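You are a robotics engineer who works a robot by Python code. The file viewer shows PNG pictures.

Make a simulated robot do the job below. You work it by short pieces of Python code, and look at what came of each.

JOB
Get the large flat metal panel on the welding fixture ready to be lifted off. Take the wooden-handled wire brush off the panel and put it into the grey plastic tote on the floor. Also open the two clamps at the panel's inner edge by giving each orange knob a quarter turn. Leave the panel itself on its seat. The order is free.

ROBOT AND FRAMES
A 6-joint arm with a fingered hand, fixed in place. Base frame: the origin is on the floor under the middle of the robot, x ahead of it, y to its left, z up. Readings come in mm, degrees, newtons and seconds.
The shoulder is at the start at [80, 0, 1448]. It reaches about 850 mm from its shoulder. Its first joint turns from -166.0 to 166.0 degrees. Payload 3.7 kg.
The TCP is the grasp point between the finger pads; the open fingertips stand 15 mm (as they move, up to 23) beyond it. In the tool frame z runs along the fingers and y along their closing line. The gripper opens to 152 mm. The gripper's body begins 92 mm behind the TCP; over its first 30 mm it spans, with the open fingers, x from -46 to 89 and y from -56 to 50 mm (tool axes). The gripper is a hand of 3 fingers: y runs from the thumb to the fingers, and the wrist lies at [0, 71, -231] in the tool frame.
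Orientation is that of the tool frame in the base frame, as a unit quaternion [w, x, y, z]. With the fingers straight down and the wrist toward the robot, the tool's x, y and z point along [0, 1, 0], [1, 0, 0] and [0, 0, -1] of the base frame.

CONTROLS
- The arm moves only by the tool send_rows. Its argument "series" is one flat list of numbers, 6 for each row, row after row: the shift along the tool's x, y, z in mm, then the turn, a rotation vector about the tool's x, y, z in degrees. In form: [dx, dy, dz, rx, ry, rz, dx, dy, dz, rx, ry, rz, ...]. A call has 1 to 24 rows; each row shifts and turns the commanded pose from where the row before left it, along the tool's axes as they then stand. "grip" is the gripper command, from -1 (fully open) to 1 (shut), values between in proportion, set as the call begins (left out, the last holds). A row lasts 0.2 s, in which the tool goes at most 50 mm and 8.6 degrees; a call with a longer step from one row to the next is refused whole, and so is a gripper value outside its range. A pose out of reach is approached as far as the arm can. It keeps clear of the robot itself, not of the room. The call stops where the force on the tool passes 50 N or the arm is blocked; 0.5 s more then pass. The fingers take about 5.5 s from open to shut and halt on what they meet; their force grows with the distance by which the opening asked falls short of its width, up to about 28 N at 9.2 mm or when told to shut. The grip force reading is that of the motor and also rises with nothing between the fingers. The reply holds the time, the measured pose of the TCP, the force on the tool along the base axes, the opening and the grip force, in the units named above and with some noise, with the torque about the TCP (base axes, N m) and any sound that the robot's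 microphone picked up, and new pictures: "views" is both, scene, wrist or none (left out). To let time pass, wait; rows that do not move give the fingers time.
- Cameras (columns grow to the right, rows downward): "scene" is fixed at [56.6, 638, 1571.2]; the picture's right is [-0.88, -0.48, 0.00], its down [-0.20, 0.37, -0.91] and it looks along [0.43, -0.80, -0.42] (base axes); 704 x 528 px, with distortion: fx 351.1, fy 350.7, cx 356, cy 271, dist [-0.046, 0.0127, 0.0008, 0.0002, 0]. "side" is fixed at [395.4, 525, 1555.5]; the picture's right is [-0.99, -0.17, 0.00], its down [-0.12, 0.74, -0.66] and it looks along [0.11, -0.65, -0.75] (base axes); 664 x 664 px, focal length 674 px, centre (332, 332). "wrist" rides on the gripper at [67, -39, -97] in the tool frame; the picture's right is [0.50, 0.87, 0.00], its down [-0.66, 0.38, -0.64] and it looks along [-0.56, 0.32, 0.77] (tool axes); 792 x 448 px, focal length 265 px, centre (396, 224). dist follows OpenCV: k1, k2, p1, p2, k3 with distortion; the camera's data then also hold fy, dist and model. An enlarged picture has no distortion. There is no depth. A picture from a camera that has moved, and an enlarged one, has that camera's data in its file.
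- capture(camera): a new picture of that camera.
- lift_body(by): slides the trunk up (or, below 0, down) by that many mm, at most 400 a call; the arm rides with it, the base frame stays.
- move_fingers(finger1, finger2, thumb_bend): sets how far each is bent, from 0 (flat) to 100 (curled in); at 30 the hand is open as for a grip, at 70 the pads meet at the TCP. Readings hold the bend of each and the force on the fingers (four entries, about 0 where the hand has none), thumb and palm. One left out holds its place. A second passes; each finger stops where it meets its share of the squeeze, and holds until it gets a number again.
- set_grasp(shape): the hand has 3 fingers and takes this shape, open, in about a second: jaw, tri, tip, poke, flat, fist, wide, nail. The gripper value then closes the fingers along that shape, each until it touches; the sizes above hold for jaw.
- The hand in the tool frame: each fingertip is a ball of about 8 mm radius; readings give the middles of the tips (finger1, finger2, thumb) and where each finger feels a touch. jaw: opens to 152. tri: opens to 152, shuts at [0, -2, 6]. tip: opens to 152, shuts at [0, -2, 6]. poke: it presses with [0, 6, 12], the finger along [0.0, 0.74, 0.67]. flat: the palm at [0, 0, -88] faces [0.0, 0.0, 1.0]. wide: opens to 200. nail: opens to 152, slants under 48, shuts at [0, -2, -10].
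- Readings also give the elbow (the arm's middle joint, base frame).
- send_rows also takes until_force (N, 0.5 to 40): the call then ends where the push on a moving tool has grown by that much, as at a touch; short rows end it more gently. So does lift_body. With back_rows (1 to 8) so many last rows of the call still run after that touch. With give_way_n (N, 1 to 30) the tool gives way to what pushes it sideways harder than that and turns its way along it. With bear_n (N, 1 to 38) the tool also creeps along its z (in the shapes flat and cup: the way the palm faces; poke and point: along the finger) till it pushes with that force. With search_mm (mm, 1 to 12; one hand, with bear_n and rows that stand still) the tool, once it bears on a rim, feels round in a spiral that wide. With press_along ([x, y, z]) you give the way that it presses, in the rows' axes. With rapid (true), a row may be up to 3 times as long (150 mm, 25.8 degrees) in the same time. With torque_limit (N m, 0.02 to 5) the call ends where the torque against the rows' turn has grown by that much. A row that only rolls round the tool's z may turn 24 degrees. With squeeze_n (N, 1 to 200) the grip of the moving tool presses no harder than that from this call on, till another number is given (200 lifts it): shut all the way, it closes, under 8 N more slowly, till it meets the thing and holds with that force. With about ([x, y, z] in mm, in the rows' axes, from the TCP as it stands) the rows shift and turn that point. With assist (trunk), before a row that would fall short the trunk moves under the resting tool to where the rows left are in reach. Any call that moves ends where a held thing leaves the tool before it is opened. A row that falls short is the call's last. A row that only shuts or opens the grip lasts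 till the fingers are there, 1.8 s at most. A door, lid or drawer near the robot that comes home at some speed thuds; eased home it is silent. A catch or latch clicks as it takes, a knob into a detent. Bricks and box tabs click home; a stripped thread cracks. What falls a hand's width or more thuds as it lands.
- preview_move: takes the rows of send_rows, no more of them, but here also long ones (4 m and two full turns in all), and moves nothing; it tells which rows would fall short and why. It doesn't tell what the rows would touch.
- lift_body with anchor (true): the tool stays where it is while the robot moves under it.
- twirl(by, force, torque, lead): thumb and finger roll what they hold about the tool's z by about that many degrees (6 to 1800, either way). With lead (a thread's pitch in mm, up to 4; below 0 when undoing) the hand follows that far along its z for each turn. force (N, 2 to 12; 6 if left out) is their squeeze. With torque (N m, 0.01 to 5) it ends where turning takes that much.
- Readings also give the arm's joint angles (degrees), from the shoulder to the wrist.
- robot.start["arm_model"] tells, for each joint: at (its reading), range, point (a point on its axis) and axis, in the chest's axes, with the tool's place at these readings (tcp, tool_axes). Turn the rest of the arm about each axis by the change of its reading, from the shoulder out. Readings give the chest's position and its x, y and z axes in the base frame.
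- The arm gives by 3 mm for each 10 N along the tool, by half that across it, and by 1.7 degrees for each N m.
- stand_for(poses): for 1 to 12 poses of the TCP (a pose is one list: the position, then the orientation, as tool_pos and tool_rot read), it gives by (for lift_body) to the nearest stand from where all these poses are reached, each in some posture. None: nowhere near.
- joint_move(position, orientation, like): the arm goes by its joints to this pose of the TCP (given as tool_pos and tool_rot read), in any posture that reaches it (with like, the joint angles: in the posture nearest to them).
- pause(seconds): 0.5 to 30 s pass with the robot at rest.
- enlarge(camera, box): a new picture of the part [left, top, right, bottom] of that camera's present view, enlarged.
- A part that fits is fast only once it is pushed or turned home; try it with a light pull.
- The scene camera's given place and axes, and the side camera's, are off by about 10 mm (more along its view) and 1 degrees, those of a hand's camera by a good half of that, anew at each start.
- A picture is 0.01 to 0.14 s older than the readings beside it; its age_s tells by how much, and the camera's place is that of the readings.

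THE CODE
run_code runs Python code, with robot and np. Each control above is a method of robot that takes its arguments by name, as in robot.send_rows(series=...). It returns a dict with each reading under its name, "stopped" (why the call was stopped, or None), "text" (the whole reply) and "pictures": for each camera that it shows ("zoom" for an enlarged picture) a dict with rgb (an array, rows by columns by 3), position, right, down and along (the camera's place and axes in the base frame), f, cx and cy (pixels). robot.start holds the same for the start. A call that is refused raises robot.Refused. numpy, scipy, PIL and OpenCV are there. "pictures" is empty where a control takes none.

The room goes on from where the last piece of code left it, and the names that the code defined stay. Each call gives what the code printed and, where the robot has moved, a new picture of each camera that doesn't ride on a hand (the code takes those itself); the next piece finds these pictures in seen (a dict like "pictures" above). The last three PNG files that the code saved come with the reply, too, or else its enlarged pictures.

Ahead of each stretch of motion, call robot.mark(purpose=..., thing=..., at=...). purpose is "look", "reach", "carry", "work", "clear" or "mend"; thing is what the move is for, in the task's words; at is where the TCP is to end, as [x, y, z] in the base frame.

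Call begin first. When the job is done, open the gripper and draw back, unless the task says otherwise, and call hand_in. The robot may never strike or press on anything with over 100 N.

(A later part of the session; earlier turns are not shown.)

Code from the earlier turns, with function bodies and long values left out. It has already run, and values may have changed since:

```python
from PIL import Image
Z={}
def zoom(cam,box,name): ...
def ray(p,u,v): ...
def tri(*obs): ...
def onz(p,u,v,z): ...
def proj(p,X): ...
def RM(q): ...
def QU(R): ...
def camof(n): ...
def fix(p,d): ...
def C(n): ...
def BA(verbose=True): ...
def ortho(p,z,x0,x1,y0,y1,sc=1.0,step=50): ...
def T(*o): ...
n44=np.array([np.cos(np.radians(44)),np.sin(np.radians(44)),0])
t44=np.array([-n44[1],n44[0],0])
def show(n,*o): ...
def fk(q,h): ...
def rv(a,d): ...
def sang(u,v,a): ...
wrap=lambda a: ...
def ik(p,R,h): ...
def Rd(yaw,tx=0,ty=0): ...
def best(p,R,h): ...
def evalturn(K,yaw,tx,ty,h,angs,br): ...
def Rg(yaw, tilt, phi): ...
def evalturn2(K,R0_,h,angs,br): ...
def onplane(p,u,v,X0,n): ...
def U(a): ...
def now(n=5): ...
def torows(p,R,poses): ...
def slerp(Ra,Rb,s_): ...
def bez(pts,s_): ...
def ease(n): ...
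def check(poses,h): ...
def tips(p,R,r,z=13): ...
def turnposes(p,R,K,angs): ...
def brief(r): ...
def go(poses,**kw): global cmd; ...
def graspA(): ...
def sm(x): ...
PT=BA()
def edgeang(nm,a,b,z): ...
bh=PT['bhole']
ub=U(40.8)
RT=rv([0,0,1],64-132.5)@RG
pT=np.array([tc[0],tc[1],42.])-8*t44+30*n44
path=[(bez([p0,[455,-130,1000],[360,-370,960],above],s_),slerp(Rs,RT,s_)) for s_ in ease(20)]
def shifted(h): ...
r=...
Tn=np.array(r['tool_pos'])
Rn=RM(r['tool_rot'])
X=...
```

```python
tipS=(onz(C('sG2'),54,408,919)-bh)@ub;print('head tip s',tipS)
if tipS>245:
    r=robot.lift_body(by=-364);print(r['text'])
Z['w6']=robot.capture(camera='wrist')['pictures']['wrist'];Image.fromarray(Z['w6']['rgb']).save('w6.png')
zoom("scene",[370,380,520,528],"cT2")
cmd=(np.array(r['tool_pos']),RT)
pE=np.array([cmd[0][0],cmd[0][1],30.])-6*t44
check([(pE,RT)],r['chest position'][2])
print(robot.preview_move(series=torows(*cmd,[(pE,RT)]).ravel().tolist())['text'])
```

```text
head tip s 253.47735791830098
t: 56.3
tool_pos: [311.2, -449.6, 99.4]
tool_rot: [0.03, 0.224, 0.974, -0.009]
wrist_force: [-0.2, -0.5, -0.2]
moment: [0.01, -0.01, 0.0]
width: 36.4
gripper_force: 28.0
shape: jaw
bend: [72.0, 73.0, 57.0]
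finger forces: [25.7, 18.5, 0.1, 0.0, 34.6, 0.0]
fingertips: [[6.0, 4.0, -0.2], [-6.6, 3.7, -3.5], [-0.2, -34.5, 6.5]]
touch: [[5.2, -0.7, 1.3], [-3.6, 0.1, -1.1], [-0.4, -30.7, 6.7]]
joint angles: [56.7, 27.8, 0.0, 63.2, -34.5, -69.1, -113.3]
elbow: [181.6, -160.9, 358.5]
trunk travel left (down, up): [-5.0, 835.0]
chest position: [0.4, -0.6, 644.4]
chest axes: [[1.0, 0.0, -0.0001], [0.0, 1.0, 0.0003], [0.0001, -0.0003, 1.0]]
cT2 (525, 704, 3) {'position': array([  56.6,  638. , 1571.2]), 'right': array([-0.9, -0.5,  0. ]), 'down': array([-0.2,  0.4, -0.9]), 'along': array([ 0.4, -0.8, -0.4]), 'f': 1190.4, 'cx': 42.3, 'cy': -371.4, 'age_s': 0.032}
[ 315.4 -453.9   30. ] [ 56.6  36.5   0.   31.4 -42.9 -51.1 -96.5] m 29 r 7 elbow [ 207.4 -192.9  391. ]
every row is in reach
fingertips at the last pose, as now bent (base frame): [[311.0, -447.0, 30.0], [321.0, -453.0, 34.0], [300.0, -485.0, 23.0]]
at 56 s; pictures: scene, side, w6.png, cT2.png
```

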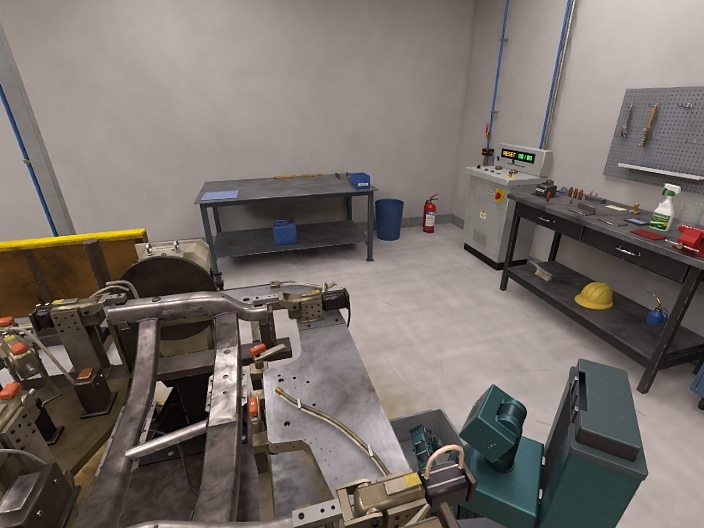

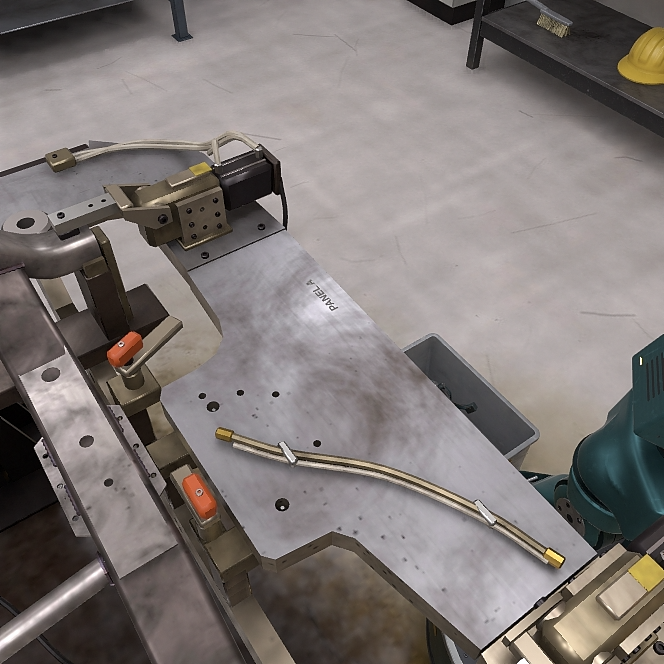

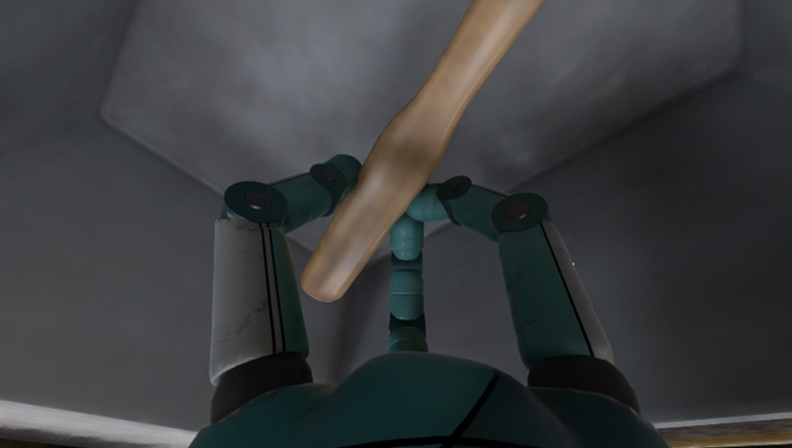

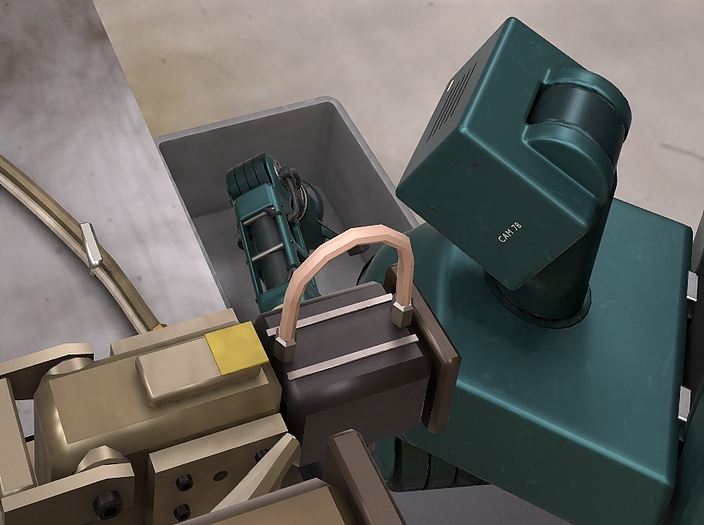

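```python
RE=RT@rv([1,0,0],7);print(RT@np.array([0,.22,.97])*100,RE@np.array([0,.22,.97])*100)
p0=cmd[0].copy();pM=np.array([p0[0],p0[1],58.])-6*t44-8*n44
a=[(p0+(pM-p0)*s_,slerp(RT,RE,s_)) for s_ in ease(4)]
b=[(pM-[0,0,3*k],RE) for k in range(1,10)]
check([b[-1]],644.4)
pv=robot.preview_move(series=torows(*cmd,a+b).ravel().tolist())['text'];print(pv)
if 'every row' in pv:
    r=go(a)
    if not r['stopped'] and np.linalg.norm(r['wrist_force'])<3: r=go(b,until_force=2.5)
Z['w7']=robot.capture(camera='wrist')['pictures']['wrist'];Image.fromarray(Z['w7']['rgb']).save('w7.png')
```

```text
[ 15.   17.2 -96.8] [  9.8   6.4 -98.8]
[ 309.6 -459.5   31. ] [ 54.5  33.7   0.   34.6 -51.8 -52.4 -89.7] m 33 r 10 elbow [ 206.9 -177.9  380. ]
every row is in reach
fingertips at the last pose, as now bent (base frame): [[305.0, -452.0, 30.0], [316.0, -458.0, 34.0], [293.0, -490.0, 28.0]]
t: 57.5
tool_pos: [310.4, -458.7, 59.0]
tool_rot: [0.018, 0.225, 0.972, -0.064]
wrist_force: [1.7, 1.3, -1.5]
moment: [0.04, -0.03, 0.01]
width: 36.4
gripper_force: 28.0
shape: jaw
bend: [72.0, 73.0, 57.0]
finger forces: [25.8, 18.6, 0.1, 0.0, 34.7, 0.0]
fingertips: [[6.0, 4.0, -0.2], [-6.6, 3.7, -3.5], [-0.2, -34.5, 6.5]]
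touch: [[5.0, -0.1, 1.5], [-3.3, 0.1, -0.5], [-0.3, -31.0, 6.4]]
joint angles: [54.5, 29.4, 0.0, 49.2, -46.1, -59.0, -99.3]
elbow: [195.5, -160.1, 364.9]
joints allow a turn about the tool's z of: [30.0, -50.0]
trunk travel left (down, up): [-5.0, 835.0]
chest position: [0.3, -0.6, 644.3]
chest axes: [[1.0, 0.0, -0.0001], [0.0, 1.0, 0.0003], [0.0001, -0.0003, 1.0]]
t: 60.0
tool_pos: [309.0, -459.1, 36.8]
tool_rot: [0.017, 0.225, 0.972, -0.064]
wrist_force: [0.4, 0.3, 0.3]
moment: [-0.01, 0.03, 0.02]
width: 36.4
gripper_force: 27.8
shape: jaw
bend: [72.0, 73.0, 57.0]
finger forces: [25.9, 18.3, 0.1, 0.0, 34.6, 0.1]
fingertips: [[6.0, 4.0, -0.2], [-6.6, 3.7, -3.5], [-0.2, -34.5, 6.5]]
touch: [[5.2, -0.3, 0.0], [-4.4, 0.9, -1.3], [0.2, -31.5, 5.5]]
joint angles: [54.5, 32.3, 0.0, 38.5, -50.2, -53.8, -92.3]
elbow: [203.4, -174.3, 376.5]
joints allow a turn about the tool's z of: [10.0, -50.0]
trunk travel left (down, up): [-6.0, 834.0]
chest position: [0.3, -0.5, 644.3]
chest axes: [[1.0, 0.0, 0.0], [0.0, 1.0, 0.0001], [0.0, -0.0001, 1.0]]
stopped in row 9: the force on the tool changed by as much as was asked; the commanded pose now lies on the row's line, as far along as the tool got
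at 60 s; pictures: scene, side, w7.png
```

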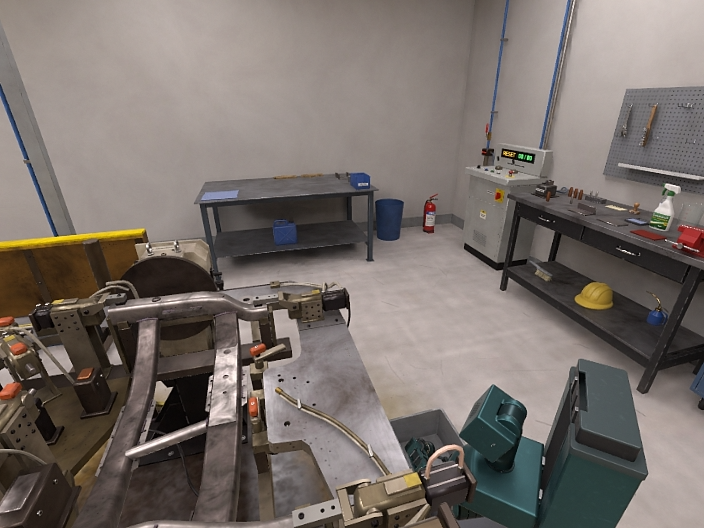

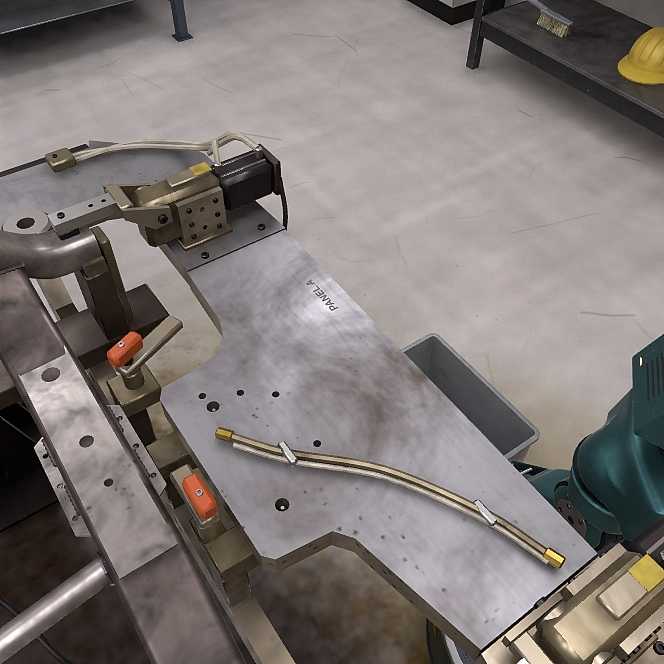

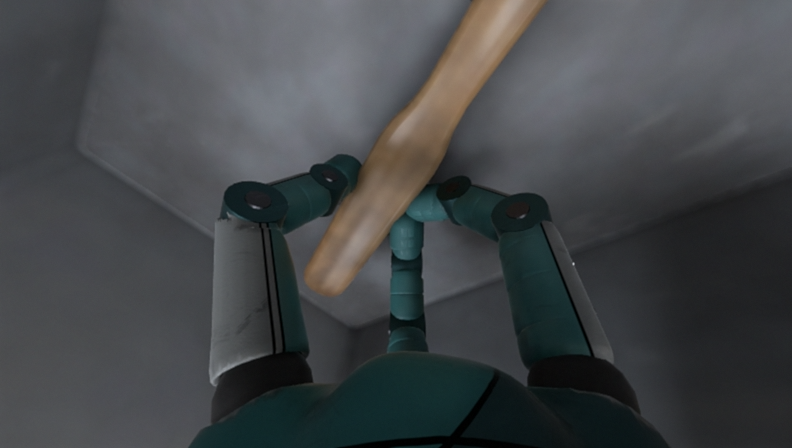

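```python
robot.mark(purpose="clear",thing="wooden-handled wire brush",at=(cmd[0]+[0,0,380]).tolist())
r=go([cmd],grip=-0.3,views='wrist')
Image.fromarray(r['pictures']['wrist']['rgb']).save('w8.png')
```

```text
t: 61.2
tool_pos: [310.7, -458.2, 34.9]
tool_rot: [0.017, 0.224, 0.972, -0.065]
wrist_force: [-0.5, -0.3, -0.7]
mean force: [0.06, -0.12, -0.1]
moment: [0.02, -0.01, -0.03]
width: 100.0
gripper_force: 0.0
shape: jaw
bend: [44.0, 44.0, 44.0]
finger forces: [0.0, 0.0, 0.0, 0.1, 0.1, 0.0]
fingertips: [[50.3, 28.7, 6.0], [-49.7, 28.4, 5.6], [0.3, -58.3, 5.7]]
joint angles: [54.5, 32.4, 0.0, 38.0, -50.3, -53.5, -91.9]
elbow: [204.8, -175.4, 374.8]
joints allow a turn about the tool's z of: [10.0, -50.0]
trunk travel left (down, up): [-6.0, 834.0]
chest position: [0.3, -0.5, 644.3]
chest axes: [[1.0, 0.0, 0.0], [0.0, 1.0, 0.0001], [0.0, -0.0001, 1.0]]
at 61 s; pictures: scene, side, w8.png
```

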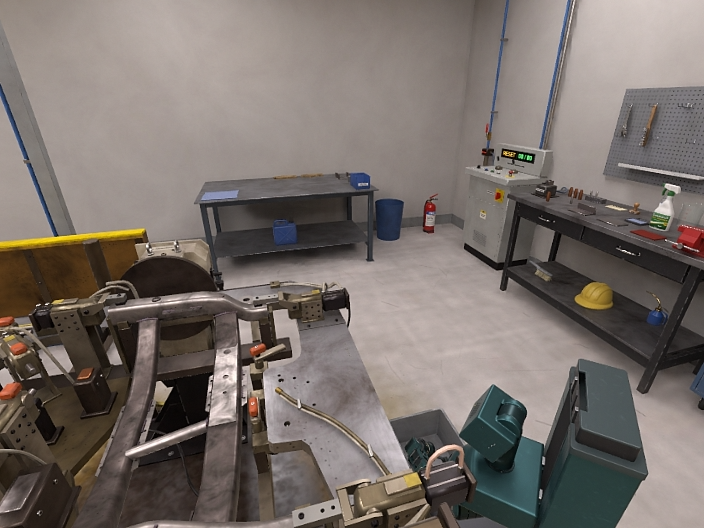

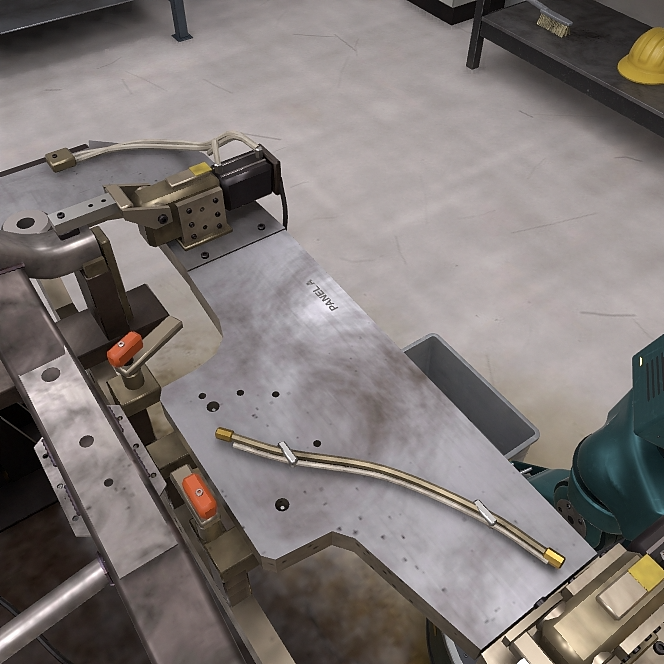

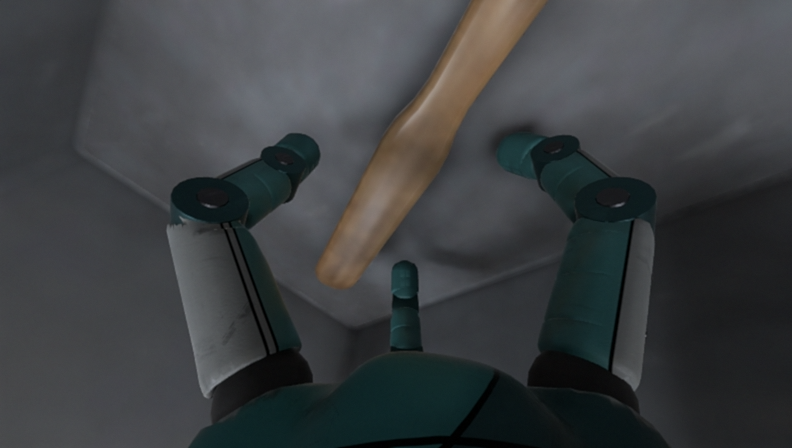

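```python
p0,Rs=cmd
r=go([(p0+np.array([0,0,110.])*s_,Rs) for s_ in ease(6)],grip=-1)
if not r['stopped']:
    r=robot.lift_body(by=270);print(r['text'])
Image.fromarray(robot.capture(camera='wrist')['pictures']['wrist']['rgb']).save('w9.png')
zoom("side",[90,300,350,560],"sEnd")
zoom("scene",[370,390,510,528],"cEnd")
for k in ['hole1','hole2','hole3']: print(k,proj(C('sEnd'),PT[k]))
```

```text
t: 62.9
tool_pos: [309.1, -458.8, 145.4]
tool_rot: [0.017, 0.224, 0.972, -0.065]
wrist_force: [-0.4, 0.2, -0.1]
moment: [-0.04, -0.01, -0.01]
width: 151.9
gripper_force: 0.1
shape: jaw
bend: [30.0, 30.0, 30.0]
finger forces: [0.0, 0.1, 0.1, 0.1, 0.0, 0.0]
fingertips: [[72.7, 41.0, 6.0], [-73.0, 42.5, 5.7], [0.3, -85.0, 6.1]]
joint angles: [54.7, 26.3, 0.0, 73.5, -39.9, -74.5, -115.1]
elbow: [187.2, -150.7, 351.5]
joints allow a turn about the tool's z of: [90.0, -40.0]
trunk travel left (down, up): [-6.0, 834.0]
chest position: [0.3, -0.5, 644.3]
chest axes: [[1.0, 0.0, 0.0], [0.0, 1.0, 0.0001], [0.0, -0.0001, 1.0]]
t: 66.6
tool_pos: [308.1, -459.8, 414.0]
tool_rot: [0.017, 0.225, 0.972, -0.064]
wrist_force: [-0.3, 0.1, -0.1]
moment: [-0.02, 0.01, -0.01]
width: 151.9
gripper_force: 0.1
shape: jaw
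bend: [30.0, 30.0, 30.0]
finger forces: [0.1, 0.1, 0.1, 0.0, 0.0, 0.0]
fingertips: [[72.7, 41.0, 6.0], [-73.0, 42.5, 5.7], [0.3, -85.0, 6.1]]
joint angles: [54.7, 26.5, 0.0, 72.9, -39.9, -74.2, -114.9]
elbow: [185.1, -148.3, 624.1]
trunk travel left (down, up): [-276.0, 564.0]
chest position: [-1.0, -0.7, 916.1]
chest axes: [[1.0, 0.0, 0.0], [0.0, 1.0, 0.0001], [0.0, -0.0001, 1.0]]
sEnd (664, 664, 3) {'position': array([ 395.4,  525. , 1555.5]), 'right': array([-1. , -0.2,  0. ]), 'down': array([-0.1,  0.7, -0.7]), 'along': array([ 0.1, -0.6, -0.8]), 'f': 1721.6, 'cx': 618.0, 'cy': 81.7, 'age_s': 0.033}
cEnd (525, 704, 3) {'position': array([  56.6,  638. , 1571.2]), 'right': array([-0.9, -0.5,  0. ]), 'down': array([-0.2,  0.4, -0.9]), 'along': array([ 0.4, -0.8, -0.4]), 'f': 1275.5, 'cx': 39.1, 'cy': -434.7, 'age_s': 0.043}
hole1 [286.4 244.9]
hole2 [579.7 366.3]
hole3 [490.3 523.1]
at 67 s; pictures: scene, side, w9.png, sEnd.png, cEnd.png
```

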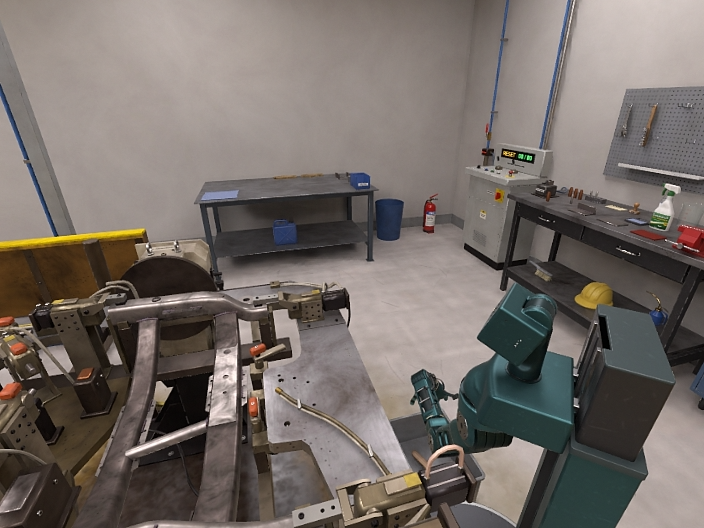

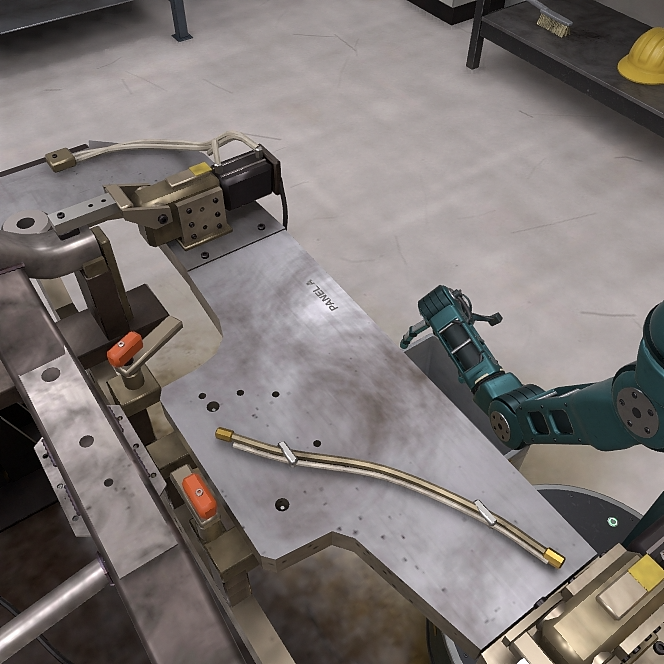

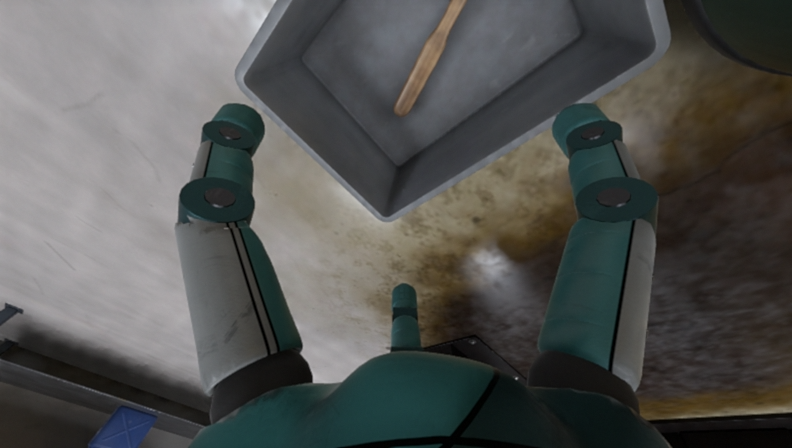

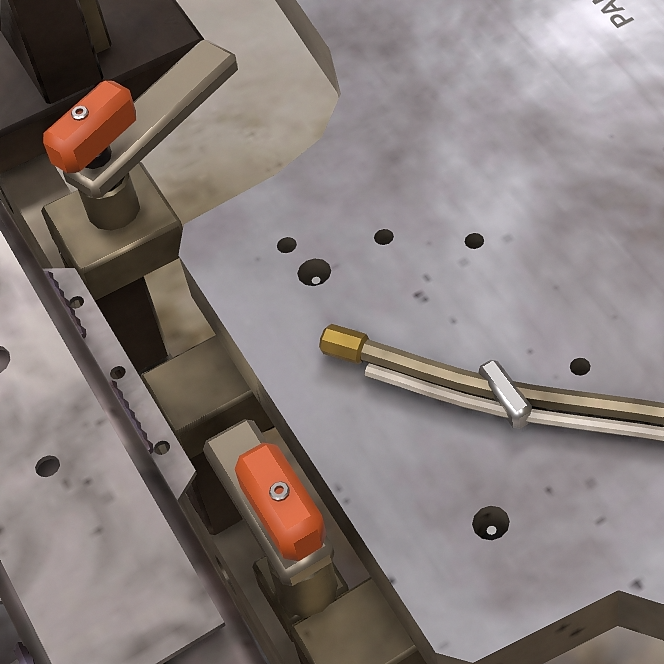

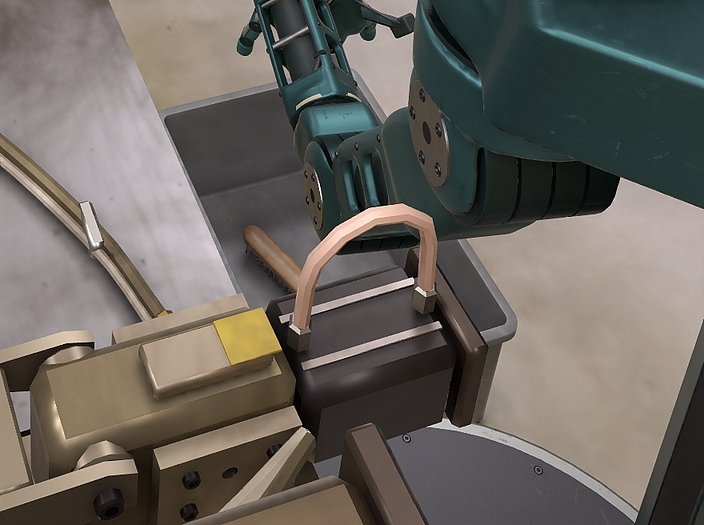

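Request:
hand_in()

```text
Handed in.
```

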